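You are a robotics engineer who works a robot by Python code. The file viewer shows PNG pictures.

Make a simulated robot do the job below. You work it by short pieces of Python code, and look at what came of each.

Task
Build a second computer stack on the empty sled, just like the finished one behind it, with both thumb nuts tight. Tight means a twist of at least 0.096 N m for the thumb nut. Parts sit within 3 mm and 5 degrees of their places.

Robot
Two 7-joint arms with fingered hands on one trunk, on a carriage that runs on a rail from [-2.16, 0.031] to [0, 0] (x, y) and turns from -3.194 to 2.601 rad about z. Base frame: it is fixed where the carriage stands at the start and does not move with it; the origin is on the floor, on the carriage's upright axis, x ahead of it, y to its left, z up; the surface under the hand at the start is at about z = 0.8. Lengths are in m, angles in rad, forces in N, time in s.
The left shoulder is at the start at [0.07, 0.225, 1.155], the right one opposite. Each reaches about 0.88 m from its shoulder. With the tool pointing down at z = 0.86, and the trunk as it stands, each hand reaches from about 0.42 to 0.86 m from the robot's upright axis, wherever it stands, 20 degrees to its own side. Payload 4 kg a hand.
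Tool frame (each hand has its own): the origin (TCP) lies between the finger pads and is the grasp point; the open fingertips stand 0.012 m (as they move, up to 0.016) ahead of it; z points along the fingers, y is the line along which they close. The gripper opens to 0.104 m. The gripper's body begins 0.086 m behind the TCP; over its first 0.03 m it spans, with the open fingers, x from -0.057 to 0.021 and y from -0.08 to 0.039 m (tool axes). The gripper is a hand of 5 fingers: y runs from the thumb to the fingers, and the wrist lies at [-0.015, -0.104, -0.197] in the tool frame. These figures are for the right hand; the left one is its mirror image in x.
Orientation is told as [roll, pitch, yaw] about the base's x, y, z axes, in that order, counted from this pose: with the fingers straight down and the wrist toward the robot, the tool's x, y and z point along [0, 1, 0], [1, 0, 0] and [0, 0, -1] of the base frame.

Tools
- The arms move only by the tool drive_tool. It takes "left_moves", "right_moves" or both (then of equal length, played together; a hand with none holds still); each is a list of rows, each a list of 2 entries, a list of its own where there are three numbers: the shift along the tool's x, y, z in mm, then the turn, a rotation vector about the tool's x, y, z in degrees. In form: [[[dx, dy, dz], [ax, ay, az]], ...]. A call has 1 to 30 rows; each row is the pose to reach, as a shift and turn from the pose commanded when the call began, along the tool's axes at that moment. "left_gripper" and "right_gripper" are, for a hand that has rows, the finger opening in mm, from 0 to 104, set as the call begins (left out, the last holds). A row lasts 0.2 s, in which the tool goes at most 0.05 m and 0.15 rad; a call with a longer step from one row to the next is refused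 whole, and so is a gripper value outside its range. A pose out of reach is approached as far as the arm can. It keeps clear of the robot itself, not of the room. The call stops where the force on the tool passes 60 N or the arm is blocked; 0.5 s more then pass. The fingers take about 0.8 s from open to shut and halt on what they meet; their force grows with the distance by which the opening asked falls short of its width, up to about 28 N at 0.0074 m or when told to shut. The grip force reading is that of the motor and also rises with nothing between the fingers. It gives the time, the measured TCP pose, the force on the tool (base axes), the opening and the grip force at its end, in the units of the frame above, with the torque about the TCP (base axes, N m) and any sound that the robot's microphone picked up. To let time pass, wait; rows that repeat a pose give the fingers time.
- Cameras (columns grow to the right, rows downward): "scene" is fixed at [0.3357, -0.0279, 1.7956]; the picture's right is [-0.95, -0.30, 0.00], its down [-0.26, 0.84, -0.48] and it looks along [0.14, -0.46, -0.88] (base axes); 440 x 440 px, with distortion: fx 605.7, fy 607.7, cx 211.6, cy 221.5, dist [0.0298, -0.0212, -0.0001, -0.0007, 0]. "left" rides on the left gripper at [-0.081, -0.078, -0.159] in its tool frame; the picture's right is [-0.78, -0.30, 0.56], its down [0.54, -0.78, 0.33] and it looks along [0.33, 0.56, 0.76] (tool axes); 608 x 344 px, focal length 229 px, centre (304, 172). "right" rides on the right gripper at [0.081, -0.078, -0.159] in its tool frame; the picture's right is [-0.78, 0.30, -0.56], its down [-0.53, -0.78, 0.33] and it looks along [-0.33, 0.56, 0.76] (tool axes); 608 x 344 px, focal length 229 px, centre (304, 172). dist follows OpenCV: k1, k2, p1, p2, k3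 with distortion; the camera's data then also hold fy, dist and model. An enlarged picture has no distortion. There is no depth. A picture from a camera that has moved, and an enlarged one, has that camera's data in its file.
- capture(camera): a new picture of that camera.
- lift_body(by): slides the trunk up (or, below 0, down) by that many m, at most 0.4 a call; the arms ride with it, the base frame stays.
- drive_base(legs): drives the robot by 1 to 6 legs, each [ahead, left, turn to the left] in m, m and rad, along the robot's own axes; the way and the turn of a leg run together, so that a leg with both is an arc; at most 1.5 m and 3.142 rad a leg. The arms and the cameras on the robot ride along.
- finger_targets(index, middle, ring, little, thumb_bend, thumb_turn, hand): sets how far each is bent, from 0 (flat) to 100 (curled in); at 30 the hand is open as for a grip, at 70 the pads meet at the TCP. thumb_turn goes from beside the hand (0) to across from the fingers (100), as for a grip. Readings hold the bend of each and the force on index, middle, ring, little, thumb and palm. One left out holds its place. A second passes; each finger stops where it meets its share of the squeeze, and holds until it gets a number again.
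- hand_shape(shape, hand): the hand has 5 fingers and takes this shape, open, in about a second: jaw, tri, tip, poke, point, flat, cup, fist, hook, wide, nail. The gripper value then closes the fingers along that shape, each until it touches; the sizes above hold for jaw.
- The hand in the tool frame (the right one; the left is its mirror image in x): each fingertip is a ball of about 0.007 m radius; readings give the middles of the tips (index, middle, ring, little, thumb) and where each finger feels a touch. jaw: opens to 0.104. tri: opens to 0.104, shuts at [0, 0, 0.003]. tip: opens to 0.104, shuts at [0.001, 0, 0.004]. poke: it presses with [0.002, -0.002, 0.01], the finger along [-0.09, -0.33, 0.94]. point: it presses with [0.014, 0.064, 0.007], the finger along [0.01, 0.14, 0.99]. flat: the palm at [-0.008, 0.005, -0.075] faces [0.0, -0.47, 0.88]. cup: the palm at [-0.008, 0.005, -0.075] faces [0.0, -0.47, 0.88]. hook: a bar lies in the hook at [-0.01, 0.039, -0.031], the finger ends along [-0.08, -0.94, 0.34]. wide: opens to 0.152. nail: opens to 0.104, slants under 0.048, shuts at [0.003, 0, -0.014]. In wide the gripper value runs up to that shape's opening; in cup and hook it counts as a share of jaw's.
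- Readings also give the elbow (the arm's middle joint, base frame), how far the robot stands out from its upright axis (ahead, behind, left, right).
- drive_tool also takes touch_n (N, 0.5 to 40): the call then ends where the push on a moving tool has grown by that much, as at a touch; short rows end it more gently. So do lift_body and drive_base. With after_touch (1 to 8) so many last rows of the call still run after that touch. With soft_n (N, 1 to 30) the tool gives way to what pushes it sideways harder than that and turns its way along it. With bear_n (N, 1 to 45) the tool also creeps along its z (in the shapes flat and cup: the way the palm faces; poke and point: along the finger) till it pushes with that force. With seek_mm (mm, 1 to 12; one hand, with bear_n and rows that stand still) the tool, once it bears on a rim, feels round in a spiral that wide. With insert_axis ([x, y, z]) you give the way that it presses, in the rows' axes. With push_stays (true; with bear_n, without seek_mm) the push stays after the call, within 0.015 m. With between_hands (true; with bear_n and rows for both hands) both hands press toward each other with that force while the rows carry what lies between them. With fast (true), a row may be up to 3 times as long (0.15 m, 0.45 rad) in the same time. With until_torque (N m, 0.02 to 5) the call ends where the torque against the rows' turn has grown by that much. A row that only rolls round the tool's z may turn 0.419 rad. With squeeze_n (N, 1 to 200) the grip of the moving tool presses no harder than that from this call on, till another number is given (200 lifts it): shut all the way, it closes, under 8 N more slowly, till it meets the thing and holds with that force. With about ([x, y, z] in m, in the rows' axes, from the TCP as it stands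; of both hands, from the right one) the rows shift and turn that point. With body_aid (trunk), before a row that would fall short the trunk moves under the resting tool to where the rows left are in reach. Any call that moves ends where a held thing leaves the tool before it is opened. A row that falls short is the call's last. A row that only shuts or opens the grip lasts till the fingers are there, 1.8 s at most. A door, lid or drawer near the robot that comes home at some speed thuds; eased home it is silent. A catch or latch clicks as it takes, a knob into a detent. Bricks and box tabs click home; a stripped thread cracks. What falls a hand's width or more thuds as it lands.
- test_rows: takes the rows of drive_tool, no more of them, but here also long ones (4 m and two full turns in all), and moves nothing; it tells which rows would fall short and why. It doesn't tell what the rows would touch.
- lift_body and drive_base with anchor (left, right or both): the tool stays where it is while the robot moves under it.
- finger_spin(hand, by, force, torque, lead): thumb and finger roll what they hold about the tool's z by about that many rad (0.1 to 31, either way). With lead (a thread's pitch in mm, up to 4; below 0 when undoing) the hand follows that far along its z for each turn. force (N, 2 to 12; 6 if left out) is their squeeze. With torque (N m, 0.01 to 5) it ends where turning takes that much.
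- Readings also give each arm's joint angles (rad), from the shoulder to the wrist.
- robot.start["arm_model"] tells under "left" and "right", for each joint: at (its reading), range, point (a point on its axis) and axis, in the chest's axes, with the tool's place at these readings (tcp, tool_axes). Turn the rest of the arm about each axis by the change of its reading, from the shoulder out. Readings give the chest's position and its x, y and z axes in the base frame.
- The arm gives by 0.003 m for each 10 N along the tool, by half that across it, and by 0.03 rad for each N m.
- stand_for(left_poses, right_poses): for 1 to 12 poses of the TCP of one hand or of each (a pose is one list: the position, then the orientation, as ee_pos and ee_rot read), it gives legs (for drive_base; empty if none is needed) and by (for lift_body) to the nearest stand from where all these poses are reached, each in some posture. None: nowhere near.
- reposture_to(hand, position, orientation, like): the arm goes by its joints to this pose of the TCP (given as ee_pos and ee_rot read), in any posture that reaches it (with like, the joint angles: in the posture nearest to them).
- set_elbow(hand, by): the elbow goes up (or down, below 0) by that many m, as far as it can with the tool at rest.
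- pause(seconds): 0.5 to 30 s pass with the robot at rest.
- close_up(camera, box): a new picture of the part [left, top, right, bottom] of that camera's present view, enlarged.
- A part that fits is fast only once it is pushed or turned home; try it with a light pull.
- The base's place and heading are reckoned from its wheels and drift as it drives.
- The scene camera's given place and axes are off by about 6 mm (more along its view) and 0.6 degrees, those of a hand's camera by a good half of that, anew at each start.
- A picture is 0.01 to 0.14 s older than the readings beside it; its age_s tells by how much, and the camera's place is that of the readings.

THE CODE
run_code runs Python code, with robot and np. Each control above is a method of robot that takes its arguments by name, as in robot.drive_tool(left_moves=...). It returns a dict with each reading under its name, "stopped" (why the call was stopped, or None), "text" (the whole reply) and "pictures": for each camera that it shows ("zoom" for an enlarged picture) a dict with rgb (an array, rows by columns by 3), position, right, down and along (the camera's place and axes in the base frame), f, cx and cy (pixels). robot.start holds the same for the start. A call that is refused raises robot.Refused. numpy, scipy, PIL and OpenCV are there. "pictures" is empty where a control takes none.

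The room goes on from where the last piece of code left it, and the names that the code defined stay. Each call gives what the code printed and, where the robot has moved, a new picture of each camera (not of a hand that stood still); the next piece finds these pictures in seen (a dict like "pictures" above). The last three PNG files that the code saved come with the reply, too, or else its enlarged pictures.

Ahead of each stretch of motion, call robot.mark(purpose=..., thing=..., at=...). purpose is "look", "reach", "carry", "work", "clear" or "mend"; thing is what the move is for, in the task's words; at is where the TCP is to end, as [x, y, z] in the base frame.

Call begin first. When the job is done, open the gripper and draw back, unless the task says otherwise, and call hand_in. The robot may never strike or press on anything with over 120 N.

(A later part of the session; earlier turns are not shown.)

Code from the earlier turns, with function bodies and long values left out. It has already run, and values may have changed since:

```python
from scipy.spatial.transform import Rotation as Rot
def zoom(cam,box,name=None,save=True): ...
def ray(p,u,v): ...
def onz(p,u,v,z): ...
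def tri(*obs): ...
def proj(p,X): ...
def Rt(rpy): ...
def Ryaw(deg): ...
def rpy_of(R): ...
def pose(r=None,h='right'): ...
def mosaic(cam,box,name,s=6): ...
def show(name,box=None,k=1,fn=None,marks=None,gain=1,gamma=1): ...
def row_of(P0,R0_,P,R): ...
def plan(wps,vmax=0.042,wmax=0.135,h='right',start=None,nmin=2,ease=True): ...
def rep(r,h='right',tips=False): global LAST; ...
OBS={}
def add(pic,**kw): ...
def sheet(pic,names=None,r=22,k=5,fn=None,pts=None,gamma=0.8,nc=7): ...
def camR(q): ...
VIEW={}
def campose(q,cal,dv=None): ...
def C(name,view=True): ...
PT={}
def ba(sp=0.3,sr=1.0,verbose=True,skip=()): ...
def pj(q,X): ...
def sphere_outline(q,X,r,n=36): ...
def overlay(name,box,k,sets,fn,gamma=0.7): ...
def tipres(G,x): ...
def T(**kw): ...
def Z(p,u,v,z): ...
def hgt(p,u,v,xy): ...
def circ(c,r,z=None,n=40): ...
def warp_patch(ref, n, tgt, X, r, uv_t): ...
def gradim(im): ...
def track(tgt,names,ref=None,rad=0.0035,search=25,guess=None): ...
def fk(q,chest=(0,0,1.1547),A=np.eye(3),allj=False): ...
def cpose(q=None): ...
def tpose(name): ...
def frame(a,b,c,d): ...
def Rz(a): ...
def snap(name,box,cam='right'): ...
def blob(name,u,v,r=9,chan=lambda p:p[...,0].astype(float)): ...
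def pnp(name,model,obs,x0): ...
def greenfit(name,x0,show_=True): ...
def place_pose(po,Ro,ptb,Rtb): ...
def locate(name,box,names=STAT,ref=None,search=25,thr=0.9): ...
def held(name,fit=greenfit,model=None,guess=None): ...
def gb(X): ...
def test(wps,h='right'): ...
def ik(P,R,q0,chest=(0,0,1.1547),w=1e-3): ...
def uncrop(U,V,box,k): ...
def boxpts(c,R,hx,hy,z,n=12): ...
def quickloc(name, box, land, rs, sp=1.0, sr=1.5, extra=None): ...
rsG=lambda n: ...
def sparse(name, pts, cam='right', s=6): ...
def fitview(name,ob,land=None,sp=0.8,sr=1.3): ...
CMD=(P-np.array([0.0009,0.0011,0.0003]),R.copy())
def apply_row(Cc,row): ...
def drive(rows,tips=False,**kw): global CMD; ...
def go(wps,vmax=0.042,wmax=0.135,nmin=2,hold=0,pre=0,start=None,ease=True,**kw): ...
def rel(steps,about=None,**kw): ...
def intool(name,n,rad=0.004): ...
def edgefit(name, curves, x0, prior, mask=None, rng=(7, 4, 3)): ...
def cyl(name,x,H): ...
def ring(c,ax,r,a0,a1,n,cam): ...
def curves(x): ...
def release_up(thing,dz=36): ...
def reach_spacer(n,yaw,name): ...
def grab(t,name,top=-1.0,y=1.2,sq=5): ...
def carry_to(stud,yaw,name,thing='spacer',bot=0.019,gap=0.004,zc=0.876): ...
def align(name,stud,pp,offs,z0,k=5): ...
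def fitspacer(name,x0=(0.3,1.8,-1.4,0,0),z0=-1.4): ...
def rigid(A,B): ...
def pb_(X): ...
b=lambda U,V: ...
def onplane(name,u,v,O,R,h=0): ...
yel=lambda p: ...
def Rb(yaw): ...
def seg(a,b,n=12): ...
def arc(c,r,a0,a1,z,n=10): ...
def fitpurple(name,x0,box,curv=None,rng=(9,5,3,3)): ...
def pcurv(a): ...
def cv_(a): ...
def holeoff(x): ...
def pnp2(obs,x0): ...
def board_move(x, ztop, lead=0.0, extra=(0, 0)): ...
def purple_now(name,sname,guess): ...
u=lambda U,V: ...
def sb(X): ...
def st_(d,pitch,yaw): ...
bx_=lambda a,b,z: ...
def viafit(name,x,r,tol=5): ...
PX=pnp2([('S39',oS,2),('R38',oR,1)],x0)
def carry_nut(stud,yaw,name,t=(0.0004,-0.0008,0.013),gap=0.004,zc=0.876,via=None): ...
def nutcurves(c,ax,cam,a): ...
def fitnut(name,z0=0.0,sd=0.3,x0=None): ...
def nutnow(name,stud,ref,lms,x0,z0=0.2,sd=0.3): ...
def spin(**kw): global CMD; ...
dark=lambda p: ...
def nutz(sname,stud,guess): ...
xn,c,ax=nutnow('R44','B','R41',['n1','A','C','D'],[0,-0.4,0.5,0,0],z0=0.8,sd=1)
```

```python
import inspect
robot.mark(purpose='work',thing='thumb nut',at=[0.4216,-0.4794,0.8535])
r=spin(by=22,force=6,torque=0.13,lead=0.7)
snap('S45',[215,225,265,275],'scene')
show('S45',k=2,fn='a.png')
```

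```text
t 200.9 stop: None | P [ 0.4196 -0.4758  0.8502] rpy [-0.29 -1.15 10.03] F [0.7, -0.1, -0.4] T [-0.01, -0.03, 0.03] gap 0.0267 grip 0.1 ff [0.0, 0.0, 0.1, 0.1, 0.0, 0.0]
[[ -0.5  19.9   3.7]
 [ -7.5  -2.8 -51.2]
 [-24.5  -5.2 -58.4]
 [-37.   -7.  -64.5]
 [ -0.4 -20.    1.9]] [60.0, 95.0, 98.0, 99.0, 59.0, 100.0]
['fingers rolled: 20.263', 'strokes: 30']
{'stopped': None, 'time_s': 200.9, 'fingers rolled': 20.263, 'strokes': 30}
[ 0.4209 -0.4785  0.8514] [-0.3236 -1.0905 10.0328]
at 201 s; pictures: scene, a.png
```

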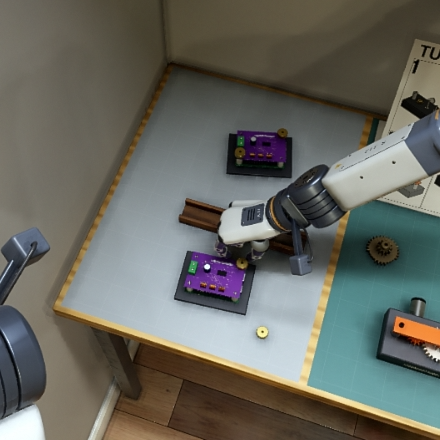

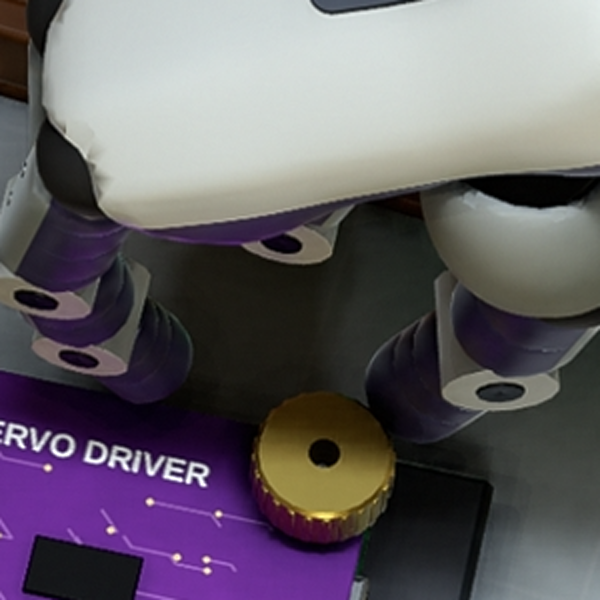

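```python
print(r['text'])
show('S44',k=2,fn='a.png')
try:
    nutz('S45','B',(161,227))
except Exception as e: print(e)
sparse('R45',[PT[n] for n in ['n1','A','B','C','D','mB','mD']]+[cpose()[0]])
show('R45',box=[1250,700,2350,1650],k=1.0,gamma=.7,fn='b.png')
show('R44',box=[1250,700,2350,1650],k=1.0,gamma=.7,fn='c.png')
```

```text
time_s: 200.9
left_ee_pos: [0.6174, -0.0986, 1.2066]
left_ee_rot: [0.0, -0.001, 0.002]
left_contact_force: [0.5, 0.1, -0.4]
left_mean force: [-0.05, -0.15, -0.12]
left_torque: [0.02, 0.01, 0.05]
left_finger_gap: 0.1035
left_grip_force: 0.1
left_shape: jaw
left_bend: [30.0, 30.0, 30.0, 30.0, 30.0, 97.0]
left_finger forces: [0.0, 0.0, 0.0, 0.0, 0.1, 0.0]
left_fingertips: [[-0.0062, 0.058, 0.0021], [0.0108, 0.0587, 0.004], [0.0282, 0.0601, 0.0009], [0.0428, 0.0569, -0.0197], [0.0004, -0.0589, 0.0022]]
left_joint angles: [1.625, -0.269, -0.667, 1.033, 0.44, -1.944, 0.77]
left_elbow: [0.3945, 0.1252, 1.1871]
right_ee_pos: [0.4196, -0.4758, 0.8502]
right_ee_rot: [-0.005, -0.02, 0.175]
right_contact_force: [0.7, -0.1, -0.4]
right_mean force: [-0.54, -0.24, 0.07]
right_torque: [-0.01, -0.03, 0.03]
right_finger_gap: 0.0267
right_grip_force: 0.1
right_shape: tip
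right_bend: [60.0, 95.0, 98.0, 99.0, 59.0, 100.0]
right_finger forces: [0.0, 0.0, 0.1, 0.1, 0.0, 0.0]
right_fingertips: [[-0.0005, 0.0199, 0.0037], [-0.0075, -0.0028, -0.0512], [-0.0245, -0.0052, -0.0584], [-0.037, -0.007, -0.0645], [-0.0004, -0.02, 0.0019]]
right_joint angles: [-0.187, 2.037, -0.609, 1.995, 0.728, -0.03, 1.084]
right_elbow: [0.1143, -0.5354, 1.294]
trunk travel left (down, up): [-0.651, 0.289]
robot x, y, heading: [-0.0039, -0.0007, 0.001]
stands out: [0.693, 2.382, 0.293, 0.601]
chest position: [-0.0001, 0.0005, 1.1555]
chest axes: [[1.0, 0.0, -0.0001], [0.0, 1.0, 0.0001], [0.0001, -0.0001, 1.0]]
fingers rolled: 20.263
strokes: 30
S45 [163.23 217.26] nut top z 827.5 miss 8.3
at 201 s; pictures: a.png, b.png, c.png
```

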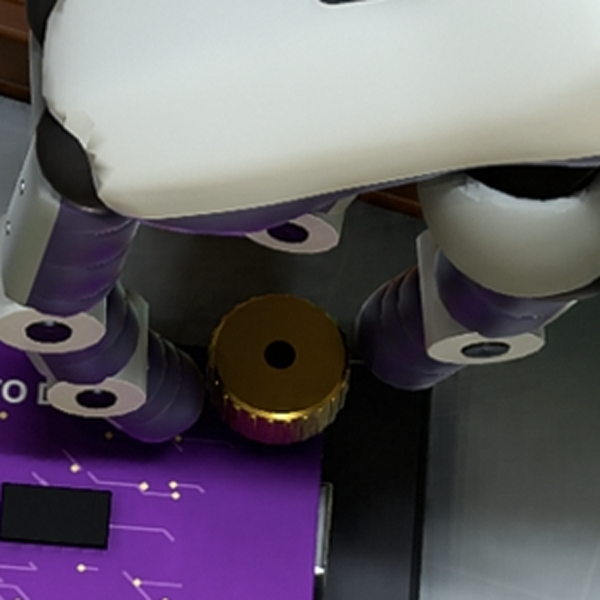

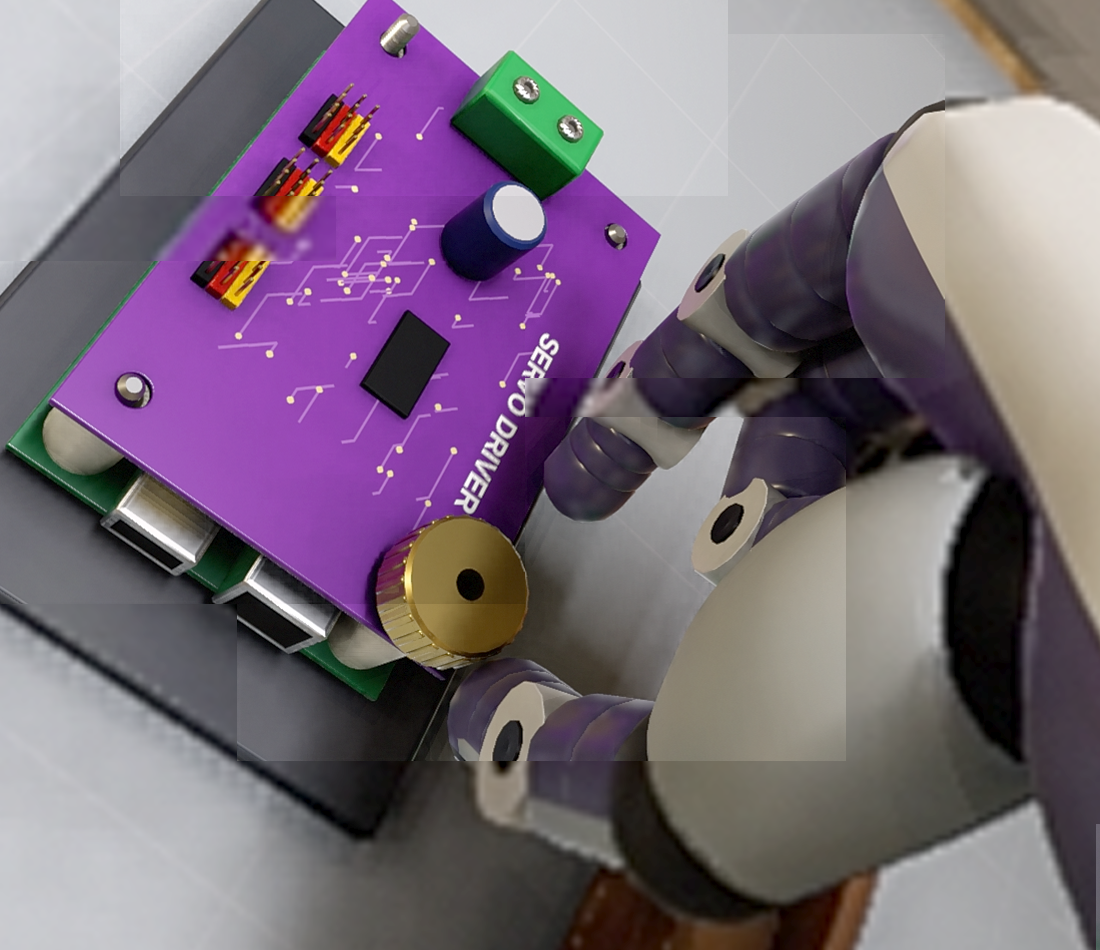

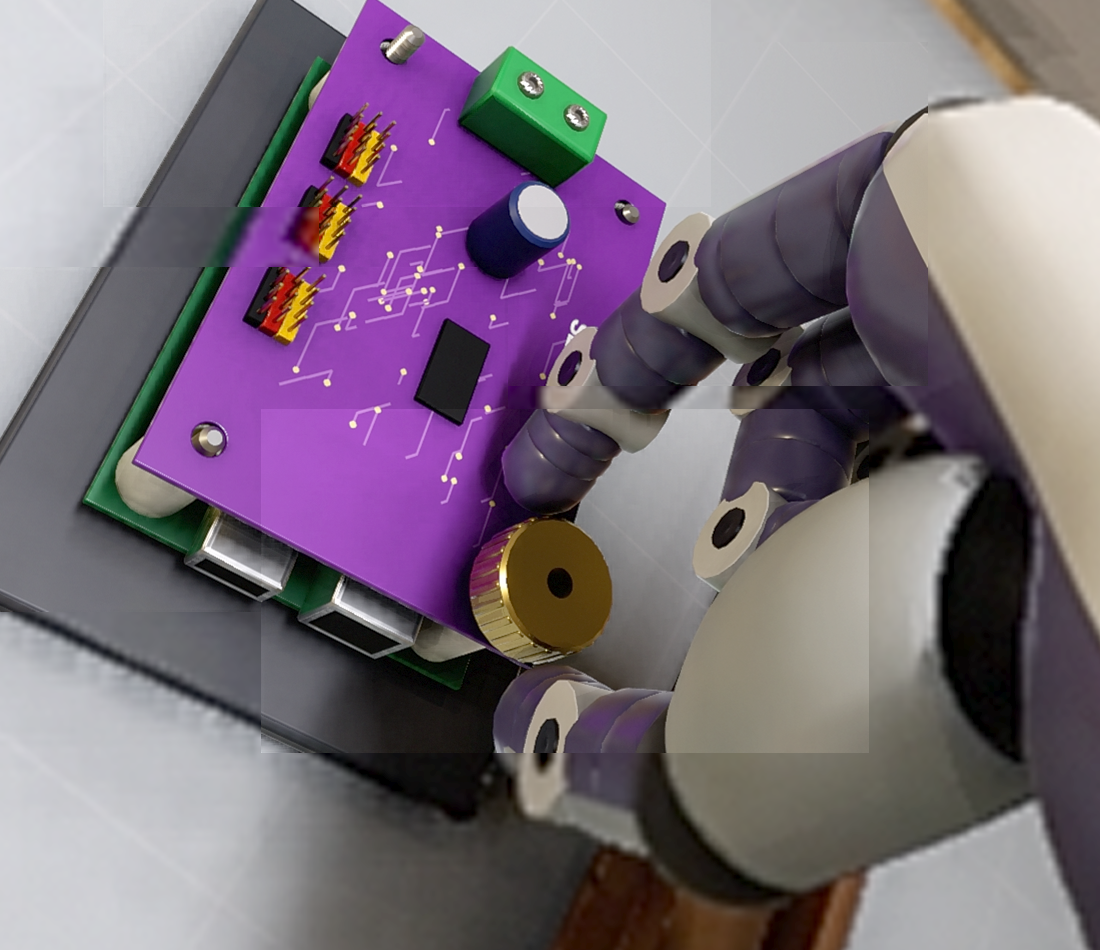

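```python
snap('S46',[168,238,262,322],'scene')
show('S46',k=2,fn='a.png')
show('S39',k=2,fn='b.png')
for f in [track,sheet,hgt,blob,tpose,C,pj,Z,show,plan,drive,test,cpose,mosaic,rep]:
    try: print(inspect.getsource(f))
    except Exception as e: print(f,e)
print({k:np.round(v,4).tolist() for k,v in PT.items()})
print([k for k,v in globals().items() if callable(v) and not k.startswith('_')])
```

```text
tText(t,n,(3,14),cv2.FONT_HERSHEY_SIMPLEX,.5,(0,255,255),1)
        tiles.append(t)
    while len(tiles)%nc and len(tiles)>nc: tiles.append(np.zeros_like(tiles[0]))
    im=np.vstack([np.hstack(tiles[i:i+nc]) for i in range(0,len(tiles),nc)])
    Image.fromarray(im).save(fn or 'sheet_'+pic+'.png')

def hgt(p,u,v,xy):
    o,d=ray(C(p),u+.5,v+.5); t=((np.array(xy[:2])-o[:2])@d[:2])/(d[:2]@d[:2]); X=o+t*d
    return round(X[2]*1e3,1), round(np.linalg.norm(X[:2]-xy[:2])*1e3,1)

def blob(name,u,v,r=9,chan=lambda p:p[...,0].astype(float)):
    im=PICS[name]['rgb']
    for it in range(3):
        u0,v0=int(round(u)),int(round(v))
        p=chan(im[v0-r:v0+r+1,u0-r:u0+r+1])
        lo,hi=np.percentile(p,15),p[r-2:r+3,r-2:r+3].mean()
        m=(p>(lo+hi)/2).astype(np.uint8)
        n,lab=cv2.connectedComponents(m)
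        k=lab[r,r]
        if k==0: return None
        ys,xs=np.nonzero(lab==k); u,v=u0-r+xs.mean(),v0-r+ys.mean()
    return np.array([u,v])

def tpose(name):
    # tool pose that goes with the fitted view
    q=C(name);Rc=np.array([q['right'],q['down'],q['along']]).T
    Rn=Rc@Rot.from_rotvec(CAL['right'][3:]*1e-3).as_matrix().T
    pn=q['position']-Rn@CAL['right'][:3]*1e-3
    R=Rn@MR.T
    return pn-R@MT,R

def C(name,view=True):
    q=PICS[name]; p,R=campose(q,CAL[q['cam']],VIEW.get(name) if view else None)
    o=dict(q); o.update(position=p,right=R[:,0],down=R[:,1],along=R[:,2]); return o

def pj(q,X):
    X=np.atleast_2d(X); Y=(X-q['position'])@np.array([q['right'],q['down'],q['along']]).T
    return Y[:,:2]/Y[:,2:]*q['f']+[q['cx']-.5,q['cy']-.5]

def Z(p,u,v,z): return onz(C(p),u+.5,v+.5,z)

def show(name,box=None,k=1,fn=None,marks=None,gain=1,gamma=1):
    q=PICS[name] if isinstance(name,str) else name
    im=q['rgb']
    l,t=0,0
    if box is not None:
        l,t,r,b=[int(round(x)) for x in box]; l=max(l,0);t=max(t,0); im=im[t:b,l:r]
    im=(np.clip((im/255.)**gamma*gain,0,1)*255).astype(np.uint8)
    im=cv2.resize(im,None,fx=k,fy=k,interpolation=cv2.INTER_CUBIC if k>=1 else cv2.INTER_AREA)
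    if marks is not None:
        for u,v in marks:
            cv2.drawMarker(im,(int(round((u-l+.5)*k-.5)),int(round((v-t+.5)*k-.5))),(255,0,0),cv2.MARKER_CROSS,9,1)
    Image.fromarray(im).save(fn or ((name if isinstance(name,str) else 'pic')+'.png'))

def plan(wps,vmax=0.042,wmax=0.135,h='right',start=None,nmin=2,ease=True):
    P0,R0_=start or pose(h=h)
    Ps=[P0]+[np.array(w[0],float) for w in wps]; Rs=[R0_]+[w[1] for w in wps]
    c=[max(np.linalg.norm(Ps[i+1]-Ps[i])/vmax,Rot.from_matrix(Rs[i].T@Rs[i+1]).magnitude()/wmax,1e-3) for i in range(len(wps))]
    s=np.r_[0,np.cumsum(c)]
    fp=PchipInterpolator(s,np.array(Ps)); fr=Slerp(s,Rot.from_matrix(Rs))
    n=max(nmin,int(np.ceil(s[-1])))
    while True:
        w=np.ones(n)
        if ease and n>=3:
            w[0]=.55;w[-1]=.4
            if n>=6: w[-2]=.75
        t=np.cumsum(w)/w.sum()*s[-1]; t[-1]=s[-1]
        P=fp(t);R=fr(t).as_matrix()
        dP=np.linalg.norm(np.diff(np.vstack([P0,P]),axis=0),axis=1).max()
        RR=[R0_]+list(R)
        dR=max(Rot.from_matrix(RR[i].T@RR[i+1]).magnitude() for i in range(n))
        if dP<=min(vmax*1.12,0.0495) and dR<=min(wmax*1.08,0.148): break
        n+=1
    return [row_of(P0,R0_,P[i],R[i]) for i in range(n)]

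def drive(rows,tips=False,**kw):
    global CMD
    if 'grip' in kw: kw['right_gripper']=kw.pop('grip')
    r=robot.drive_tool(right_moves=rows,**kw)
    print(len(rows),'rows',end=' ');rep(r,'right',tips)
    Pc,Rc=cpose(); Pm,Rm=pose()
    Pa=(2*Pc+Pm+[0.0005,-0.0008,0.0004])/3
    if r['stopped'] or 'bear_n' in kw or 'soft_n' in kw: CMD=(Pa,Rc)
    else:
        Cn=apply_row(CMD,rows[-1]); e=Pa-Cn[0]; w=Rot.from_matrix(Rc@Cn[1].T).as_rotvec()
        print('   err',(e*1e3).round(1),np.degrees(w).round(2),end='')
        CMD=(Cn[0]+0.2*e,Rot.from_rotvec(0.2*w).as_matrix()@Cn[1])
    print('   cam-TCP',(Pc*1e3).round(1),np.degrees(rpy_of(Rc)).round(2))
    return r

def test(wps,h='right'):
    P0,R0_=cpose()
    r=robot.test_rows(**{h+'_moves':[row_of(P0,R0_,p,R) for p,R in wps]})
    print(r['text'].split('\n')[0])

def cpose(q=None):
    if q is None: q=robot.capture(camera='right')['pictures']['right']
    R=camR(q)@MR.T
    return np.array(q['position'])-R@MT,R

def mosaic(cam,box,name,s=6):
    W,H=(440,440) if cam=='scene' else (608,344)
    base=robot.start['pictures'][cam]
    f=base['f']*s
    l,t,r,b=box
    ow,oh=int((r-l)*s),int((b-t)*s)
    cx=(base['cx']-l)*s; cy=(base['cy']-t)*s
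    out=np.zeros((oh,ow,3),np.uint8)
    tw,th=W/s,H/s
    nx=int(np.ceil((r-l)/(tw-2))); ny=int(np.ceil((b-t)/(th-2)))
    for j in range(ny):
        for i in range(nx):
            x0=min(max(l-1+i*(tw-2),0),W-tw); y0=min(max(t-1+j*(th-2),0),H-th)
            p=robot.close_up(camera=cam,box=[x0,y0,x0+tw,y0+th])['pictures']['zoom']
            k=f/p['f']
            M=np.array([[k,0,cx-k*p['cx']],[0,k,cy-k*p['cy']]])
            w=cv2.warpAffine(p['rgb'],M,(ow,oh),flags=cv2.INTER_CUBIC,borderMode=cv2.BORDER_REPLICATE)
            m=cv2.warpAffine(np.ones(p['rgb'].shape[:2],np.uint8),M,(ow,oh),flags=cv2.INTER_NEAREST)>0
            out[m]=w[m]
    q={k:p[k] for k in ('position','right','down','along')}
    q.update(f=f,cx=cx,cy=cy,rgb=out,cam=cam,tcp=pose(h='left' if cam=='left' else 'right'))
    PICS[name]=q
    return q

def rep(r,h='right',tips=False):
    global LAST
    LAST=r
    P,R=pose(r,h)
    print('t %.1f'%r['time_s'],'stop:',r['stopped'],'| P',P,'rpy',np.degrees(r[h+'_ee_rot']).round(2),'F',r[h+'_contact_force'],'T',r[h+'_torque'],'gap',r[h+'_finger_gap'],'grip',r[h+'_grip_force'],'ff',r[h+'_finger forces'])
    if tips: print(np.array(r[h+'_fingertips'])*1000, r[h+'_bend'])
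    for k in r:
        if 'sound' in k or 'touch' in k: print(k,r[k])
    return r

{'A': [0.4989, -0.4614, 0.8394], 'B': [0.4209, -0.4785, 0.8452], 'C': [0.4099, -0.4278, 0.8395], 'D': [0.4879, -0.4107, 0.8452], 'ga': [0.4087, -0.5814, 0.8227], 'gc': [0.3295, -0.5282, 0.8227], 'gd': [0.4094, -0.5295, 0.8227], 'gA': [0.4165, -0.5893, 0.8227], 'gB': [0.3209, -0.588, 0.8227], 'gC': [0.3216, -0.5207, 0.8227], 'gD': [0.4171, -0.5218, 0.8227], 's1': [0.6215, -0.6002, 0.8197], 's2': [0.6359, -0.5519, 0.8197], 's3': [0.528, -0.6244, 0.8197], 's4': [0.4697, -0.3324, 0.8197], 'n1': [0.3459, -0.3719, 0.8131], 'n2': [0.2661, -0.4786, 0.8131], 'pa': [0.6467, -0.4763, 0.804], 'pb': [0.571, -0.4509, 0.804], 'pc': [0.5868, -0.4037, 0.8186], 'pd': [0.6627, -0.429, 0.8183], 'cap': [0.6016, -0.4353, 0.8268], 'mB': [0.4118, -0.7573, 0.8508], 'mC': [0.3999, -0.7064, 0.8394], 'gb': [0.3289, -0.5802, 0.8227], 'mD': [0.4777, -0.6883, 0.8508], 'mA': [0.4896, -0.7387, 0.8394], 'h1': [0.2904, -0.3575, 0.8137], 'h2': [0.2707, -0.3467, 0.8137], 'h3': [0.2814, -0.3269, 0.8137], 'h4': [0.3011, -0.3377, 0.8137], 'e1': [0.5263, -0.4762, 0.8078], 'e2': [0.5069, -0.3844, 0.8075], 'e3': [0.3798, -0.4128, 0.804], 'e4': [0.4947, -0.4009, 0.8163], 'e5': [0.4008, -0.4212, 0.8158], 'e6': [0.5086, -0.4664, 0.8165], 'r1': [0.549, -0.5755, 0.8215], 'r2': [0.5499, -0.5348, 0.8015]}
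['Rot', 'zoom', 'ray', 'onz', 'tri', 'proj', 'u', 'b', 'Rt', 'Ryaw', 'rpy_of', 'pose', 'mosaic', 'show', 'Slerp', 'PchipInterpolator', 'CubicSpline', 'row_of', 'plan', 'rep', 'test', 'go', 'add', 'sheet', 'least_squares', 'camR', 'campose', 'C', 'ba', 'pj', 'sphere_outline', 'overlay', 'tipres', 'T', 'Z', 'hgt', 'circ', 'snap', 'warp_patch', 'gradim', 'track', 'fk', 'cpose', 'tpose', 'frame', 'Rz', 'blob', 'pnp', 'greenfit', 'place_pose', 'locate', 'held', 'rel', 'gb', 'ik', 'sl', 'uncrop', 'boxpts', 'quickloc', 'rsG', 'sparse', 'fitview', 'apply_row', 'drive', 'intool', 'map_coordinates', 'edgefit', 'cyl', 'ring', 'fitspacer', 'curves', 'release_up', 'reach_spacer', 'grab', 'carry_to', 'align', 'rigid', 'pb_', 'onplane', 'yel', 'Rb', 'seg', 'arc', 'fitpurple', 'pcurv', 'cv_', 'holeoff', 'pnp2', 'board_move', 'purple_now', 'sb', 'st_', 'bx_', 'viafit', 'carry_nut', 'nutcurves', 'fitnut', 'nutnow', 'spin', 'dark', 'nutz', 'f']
at 201 s; pictures: a.png, b.png
```

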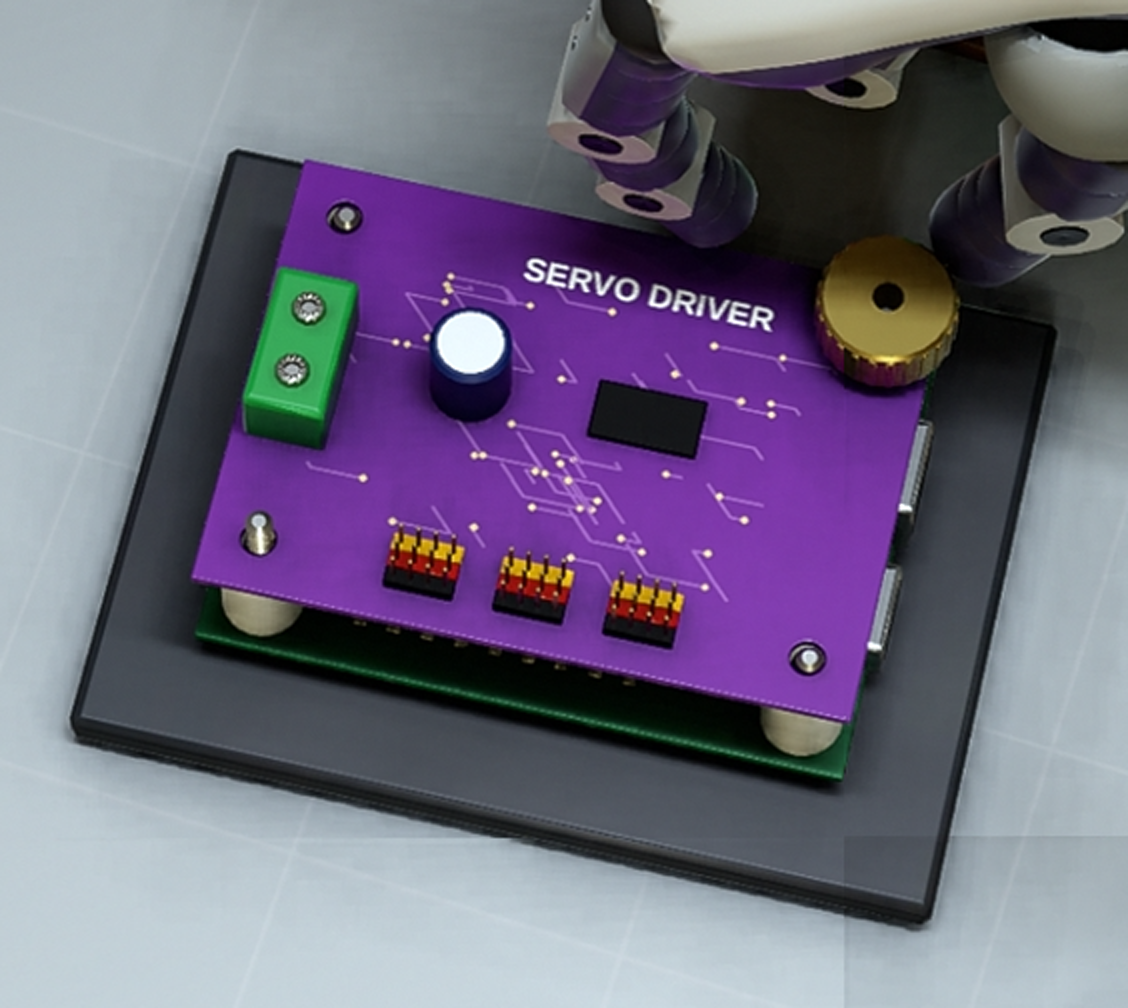

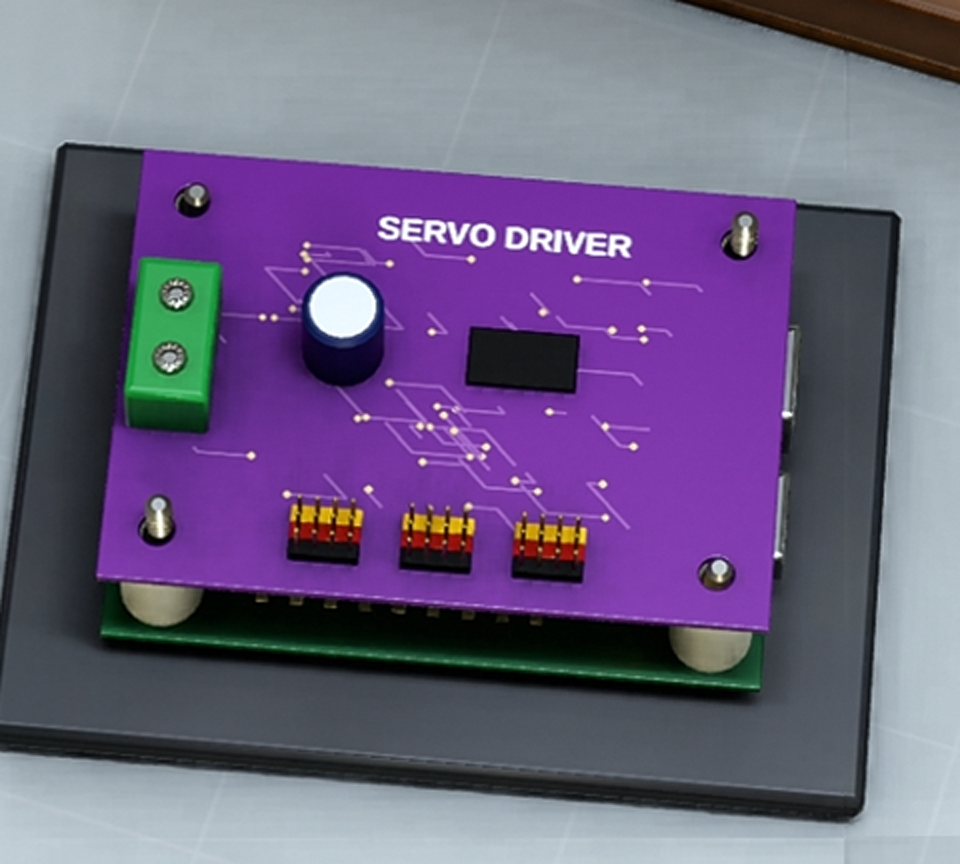

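```python
print({k:np.round(v,2) for k,v in VIEW.items() if k>='R39'})
print([ (k,list(v)) for k,v in OBS.items() if k>='R39'])
q=C('R45')
for n in ['n1','mB','mD','r1','r2']: print(n,pj(q,PT[n]))
show('R45',k=.35,fn='a.png')
```

```text
{'R4': array([-0.49,  0.1 ,  0.98,  0.16, -0.72, -1.56]), 'R6': array([ 1.07, -0.12,  0.67, -0.65,  0.23,  0.75]), 'R7': array([ 0.44,  0.53, -0.1 , -1.23, -0.73, -1.15]), 'R8': array([ 0.08,  0.02, -0.2 ,  0.06, -0.03, -0.34]), 'R41': array([ 0.33, -0.39, -0.83, -0.12, -0.16,  0.37]), 'R42': array([ 0.95, -0.16, -0.54,  0.16, -0.34,  0.9 ]), 'R43': array([ 0.9 ,  0.81, -0.45,  0.7 , -0.67,  0.72]), 'R44': array([-0.59,  0.71, -1.12,  0.93,  0.26,  0.2 ])}
[('S0', ['A', 'B', 'C', 'D', 'ga', 'gc', 'gd', 'gA', 'gB', 'gC', 'gD', 's1', 's2', 's3', 's4', 'n1', 'n2', 'pa', 'pb', 'pc', 'pd', 'cap', 'h1', 'h2', 'h3', 'h4']), ('S1', ['mB', 'mD', 'mA']), ('R4', ['pa', 'pb', 'pc', 'pd', 's3', 's4', 'n1', 'mD']), ('R6', ['pa', 'pb', 's3', 's4', 'mD']), ('R7', ['pa', 'pb', 'pd', 's1', 's2', 's3', 's4', 'n2', 'mB', 'mD', 'A', 'D']), ('R8', ['h3', 'h4', 'h1', 'h2']), ('R41', ['n1', 'A', 'C', 'D'])]
n1 [[ 684.5737 1281.7765]]
mB [[2841.7053 2232.1159]]
mD [[2650.0813 1695.817 ]]
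r1 [[2264.8292 1138.9465]]
r2 [[2090.9512 1050.4336]]
at 201 s; pictures: a.png
```

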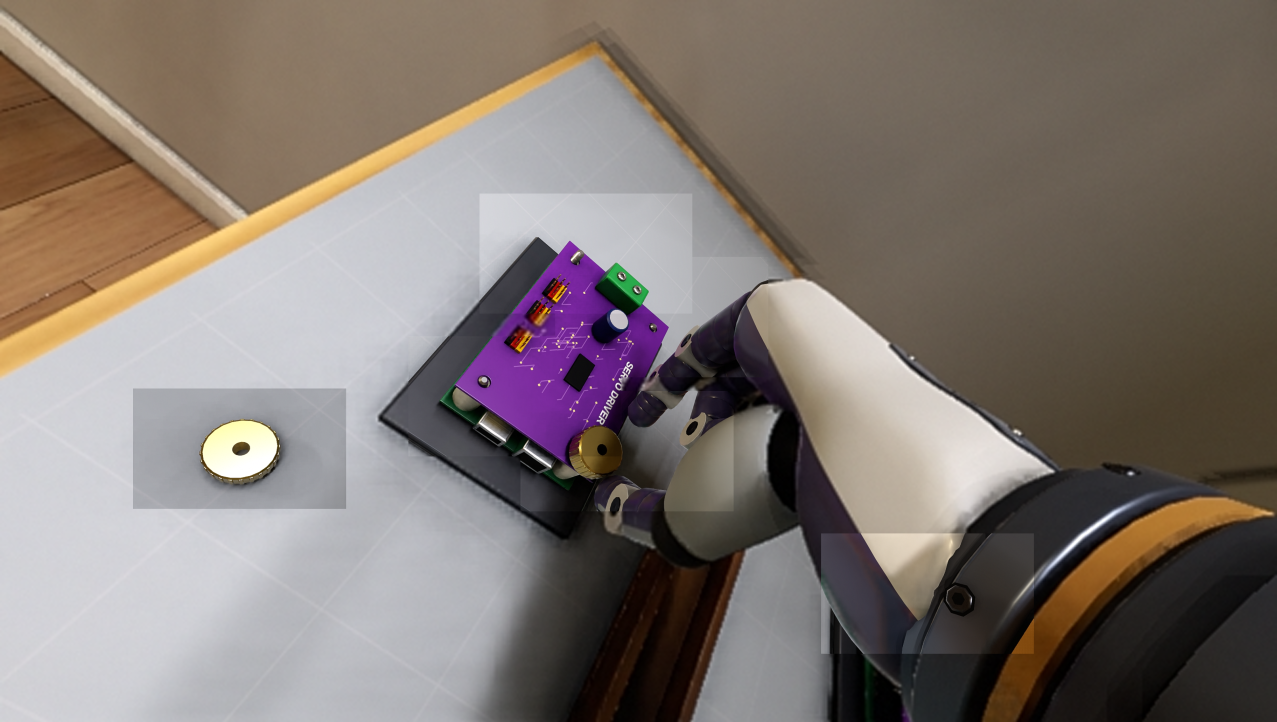

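```python
gR={'A':(1869,935),'C':(1382,1087),'D':(1658,724),'nut':(1720,1284),'n1':(688,1282),'ca':(1910,936),'cc':(1300,1102),'t1':(1820,828),'t2':(1776,789),'cap':(1767,911)}
gS={'A':(173,108),'C':(404,328),'D':(129,260),'nut':(444,148),'ca':(152,80),'cc':(425,360),'t1':(154,153),'t2':(146,185),'cap':(235,170)}
sheet('R45',pts={k:np.array(v,float) for k,v in gR.items()},r=22,k=5,gamma=.8,nc=5,fn='a.png')
sheet('S46',pts={k:np.array(v,float) for k,v in gS.items()},r=14,k=8,gamma=.8,nc=5,fn='b.png')
```

```text
at 201 s; pictures: a.png, b.png
```

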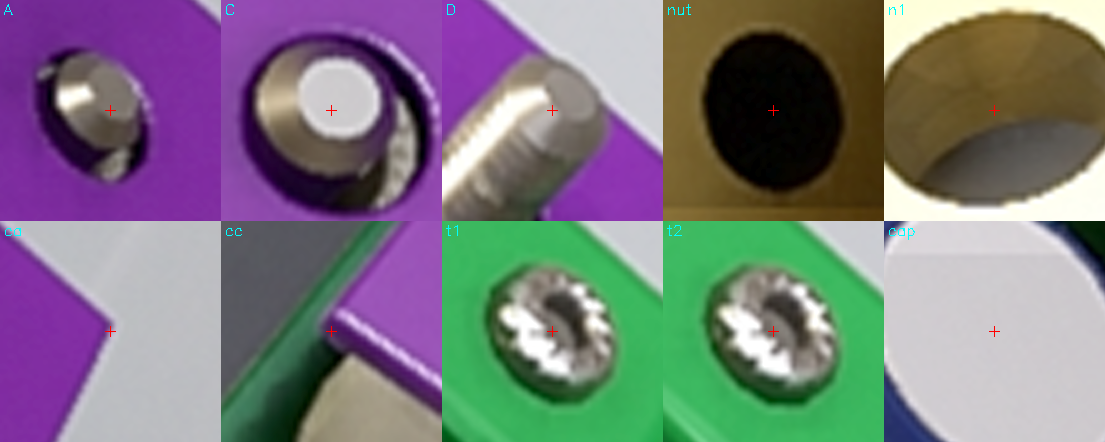

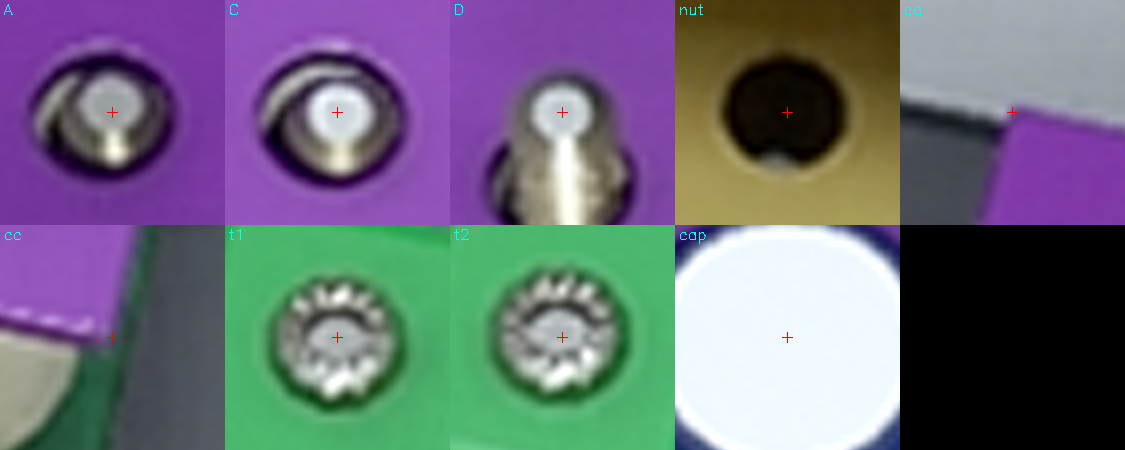

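```python
oS={'A':np.array([173-0.1,108-0.9]),'C':np.array([404.2,328.1]),'D':np.array([128.9,259.9]),'nut':np.array([443.7,147.9])}
oR={'A':np.array([1869+.6,935-3.4]),'C':np.array([1382+1.5,1087-2.8]),'D':np.array([1658+3.4,724-3.2]),'n1':np.array([688+1.0,1282-.4])}
PT0={k:np.array(v) for k,v in PT.items()}
new={n:Z('S46',*oS[n],PT0[n][2]) for n in 'ACD'}
print(new)
def rigid2(A,B):
    A=np.array(A)[:,:2];B=np.array(B)[:,:2];a=A-A.mean(0);b=B-B.mean(0)
    th=np.arctan2((a[:,0]*b[:,1]-a[:,1]*b[:,0]).sum(),(a*b).sum());R=Rot.from_rotvec([0,0,th]).as_matrix()
    t=np.r_[B.mean(0),0]-R@np.r_[A.mean(0),0]
    print('rot',np.degrees(th).round(2),'res',((A@R[:2,:2].T+t[:2]-B)*1e3).round(2).tolist());return t,R
t_,R_=rigid2([PT0[n] for n in 'ACD'],[new[n] for n in 'ACD'])
for n in ['A','B','C','D','e1','e2','e3','e4','e5','e6']: PT[n]=R_@PT0[n]+t_
print({n:(PT[n]*1e3).round(1) for n in 'ABCD'},'centre',(R_@np.r_[0.4545,-0.4445,0]+t_))
P_,Rv_=fitview('R45',oR);print(P_,np.degrees(rpy_of(Rv_)))
print('nut',hgt('S46',*oS['nut'],PT['B']),hgt('R45',1720.1,1284.2,PT['B']))
print(tri((C('S46'),oS['nut'][0]+.5,oS['nut'][1]+.5),(C('R45'),1720.6,1284.7)))
PX0=PX
PXn=fitpurple('R45',(R_@PX[0]+t_,R_@PX[1]),[1250,650,2000,1420])
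print(PXn[0],np.degrees(Rot.from_matrix(PXn[1]).as_euler('xyz')),'was',R_@PX[0]+t_,np.degrees(Rot.from_matrix(R_@PX[1]).as_euler('xyz')))
```

```text
{'A': array([ 0.4903, -0.4603,  0.8394]), 'C': array([ 0.4067, -0.4143,  0.8395]), 'D': array([ 0.4865, -0.4084,  0.8452])}
rot -8.13 res [[-0.05, 0.07], [0.06, -0.03], [-0.01, -0.04]]
{'A': array([ 490.2, -460.2,  839.4]), 'B': array([ 410.6, -466.1,  845.2]), 'C': array([ 406.8, -414.3,  839.5]), 'D': array([ 486.5, -408.4,  845.2])} centre [ 0.4486 -0.4372  0.    ]
R45 4 landmarks, view [-0.24  0.18  0.03  0.45  0.04  0.47] rms 0.35 {}
[ 0.4207 -0.4782  0.8514] [-0.2978 -1.0926 10.059 ]
nut (np.float64(851.1), np.float64(0.0)) (np.float64(850.9), np.float64(0.0))
(array([ 0.4106, -0.4662,  0.8509]), [0.03, 0.03])
edgefit 104 pts median err 0.45
[ 0.4477 -0.4373  0.8399] [ 0.2614 -0.0516  4.2221] was [ 0.4489 -0.4368  0.8378] [ 0.3591 -0.4869  4.7064]
at 201 s; pictures: o_R45.png
```

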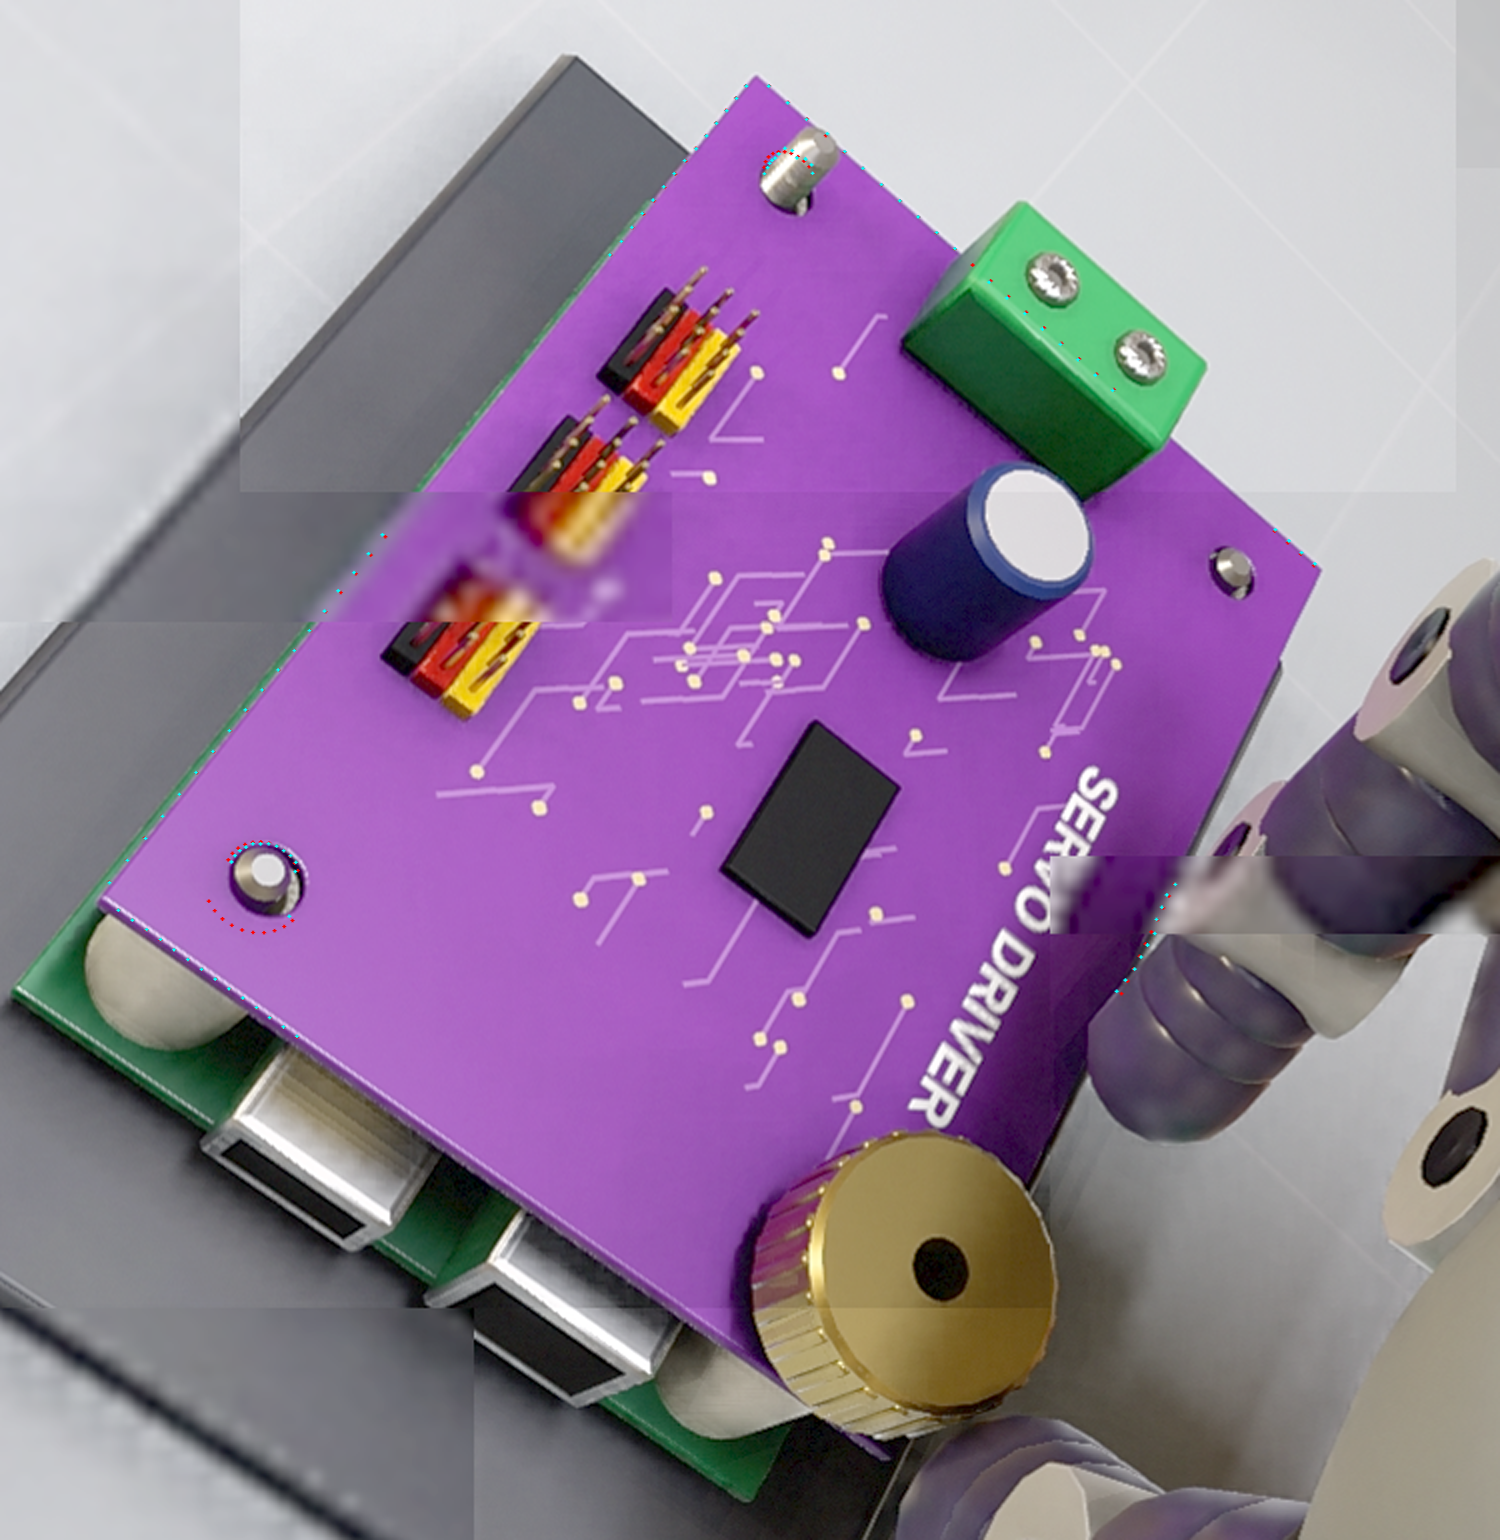

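```python
pairs={'ca':((152.2,79.3),(1910.3,934.5)),'cc':((424.3,358.6),(1299.7,1098.0)),'t1':((154,153.2),(1821.2,827.2)),'t2':((145.8,184.4),(1777,788.2))}
for n,(a,b) in pairs.items():
    print(n,tri((C('S46'),a[0]+.5,a[1]+.5),(C('R45'),b[0]+.5,b[1]+.5)))
# gold pads as exact points
def pad(p): return p[...,1].astype(float)
pp_={'p1':((714/2,346/2),(1250+855/2,650+1107/2)),'p2':((362/2,478/2),(1250+838/2,650+373/2)),'p3':((705/2,587/2),(1250+477/2,650+772/2)),'p4':((612/2,312/2),(1250+1005/2,650+868/2)),'p5':((744/2,520/2),(1250+581/2,650+900/2))}
for n,(a,b) in pp_.items():
    a=blob('S46',*a,r=5,chan=pad);b=blob('R45',*b,r=8,chan=pad)
    X,e=tri((C('S46'),a[0]+.5,a[1]+.5),(C('R45'),b[0]+.5,b[1]+.5));print(n,(X*1e3).round(1),e)
print(robot.start['arm_model'].keys())
print(robot.start['text'])
```

```text
ca (array([ 0.4992, -0.4679,  0.8373]), [0.03, 0.03])
cc (array([ 0.3987, -0.4077,  0.8378]), [0.22, 0.22])
t1 (array([ 0.4891, -0.4397,  0.8507]), [0.03, 0.03])
t2 (array([ 0.4883, -0.4297,  0.8508]), [0.03, 0.03])
p1 [ 435.  -464.7  818.6] [0.96, 0.96]
p2 [ 475.8 -422.3  837.4] [0.02, 0.02]
p3 [ 424.3 -420.9  837.3] [0.05, 0.05]
p4 [ 449.4 -458.   837.3] [0.03, 0.03]
p5 [ 421.8 -432.4  837.4] [0.03, 0.03]
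dict_keys(['left', 'right'])
time_s: 0.0
left_ee_pos: [0.6164, -0.0984, 1.2066]
left_ee_rot: [0.0, -0.001, 0.002]
left_contact_force: [0.4, 0.5, -0.2]
left_torque: [-0.02, -0.01, -0.02]
left_finger_gap: 0.1035
left_grip_force: 0.0
left_shape: jaw
left_bend: [30.0, 30.0, 30.0, 30.0, 30.0, 97.0]
left_finger forces: [0.1, 0.0, 0.1, 0.1, 0.0, 0.0]
left_fingertips: [[-0.0062, 0.058, 0.0021], [0.0108, 0.0587, 0.004], [0.0282, 0.0601, 0.0009], [0.0428, 0.0569, -0.0197], [0.0004, -0.0589, 0.0022]]
left_joint angles: [1.627, -0.269, -0.667, 1.031, 0.44, -1.944, 0.77]
left_elbow: [0.3937, 0.123, 1.1893]
right_ee_pos: [0.392, -0.4364, 1.1193]
right_ee_rot: [0.001, 0.0, 0.0]
right_contact_force: [-0.5, 0.3, 0.2]
right_torque: [0.0, -0.02, -0.03]
right_finger_gap: 0.1039
right_grip_force: 0.0
right_shape: jaw
right_bend: [30.0, 30.0, 30.0, 30.0, 30.0, 97.0]
right_finger forces: [0.1, 0.0, 0.1, 0.0, 0.1, 0.1]
right_fingertips: [[0.0058, 0.058, 0.0031], [-0.0115, 0.0589, 0.0039], [-0.028, 0.0594, 0.0009], [-0.043, 0.0562, -0.0188], [-0.0001, -0.0589, 0.0015]]
right_joint angles: [0.176, 1.293, 0.635, 2.14, 1.438, -1.827, 0.405]
right_elbow: [0.1002, -0.5573, 1.0777]
trunk travel left (down, up): [-0.65, 0.29]
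robot x, y, heading: [-0.0039, -0.0007, 0.001]
stands out: [0.693, 2.382, 0.293, 0.627]
chest position: [-0.0005, -0.0002, 1.1547]
chest axes: [[1.0, 0.0, 0.0], [0.0, 1.0, 0.0], [0.0, 0.0, 1.0]]
at 201 s; pictures: none, as the robot has not moved
```

```python
print([k for k in robot.capture(camera='scene')])
PX=(np.r_[(R_@np.r_[0.4545,-0.4445,0]+t_)[:2],0.8374],Rz(4.2) if Rz(90)[1,0]>.99 else Rz(np.radians(4.2)))
OBS['R45']={k:v for k,v in oR.items()}
for k in ['R41','S0','R7']:
    for n in 'ABCD': OBS[k].pop(n,None)
P,R=CMD
robot.mark(purpose='mend',thing='thumb nut',at=[0.4108,-0.4657,0.851])
r=rel([(-2.5,1.0,0),(-6.5,6.0,-0.1),(-8.8,10.5,-0.2),(-9.4,11.9,-0.2),(-9.4,11.9,-0.2)],grip=32,tips=True)
LM=['n1','A','C','D']
def where(name,stud='B',lms=None,ref='R45',ztop=0.8509):
    lms=lms or LM
    sparse(name,[cpose()[0]]+[PT[n] for n in lms])
    o=track(name,lms,ref=ref,rad=0.0028,search=22)
    P,R=fitview(name,o)
    X=np.r_[PT[stud][:2],ztop]
    print('TCP',(P*1e3).round(1),np.degrees(rpy_of(R)).round(2),'nut top in tool',(R.T@(X-P)*1e3).round(2))
    return P,R,o
P,R,o=where('R46')
show('R46',box=[1300,700,2200,1600],k=1.0,gamma=.7,fn='b.png')
```

```text
['stopped', 'text', 'taken', 'pictures']
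5 rows t 202.2 stop: None | P [ 0.4109 -0.4656  0.8519] rpy [-0.29 -1.15 10.03] F [0.8, -0.4, 0.3] T [0.02, 0.0, -0.03] gap 0.0307 grip 0.1 ff [0.0, 0.0, 0.0, 0.0, 0.0, 0.0]
[[ -0.5  22.5   4.4]
 [ -8.8  -5.  -47.2]
 [-23.9  -7.2 -54.1]
 [-35.7  -7.5 -62.8]
 [  0.3 -23.3   3.3]] [57.0, 93.0, 95.0, 96.0, 58.0, 100.0]
   err [ 0.2 -0.3  1. ] [ 0.04 -0.    0.04]   cam-TCP [ 411.9 -467.2  852. ] [-0.29 -1.1  10.08]
n1 0.99 R45 [ 839.3 1286.1] d [-1.1  3.6]
A 0.97 R45 [1927.7  945.7] d [0.3 1.5]
C 0.95 R45 [1480.6 1096.4] d [-1.8  2.2]
D 0.97 R45 [1730.6  743.7] d [-1.8  2.3]
R46 4 landmarks, view [ 0.33 -0.01  0.26  0.84  0.09 -0.37] rms 0.54 {}
TCP [ 412.2 -467.1  852.2] [-0.24 -1.1  10.05] nut top in tool [ 1.24 -1.45  1.29]
at 202 s; pictures: scene, right, b.png
```

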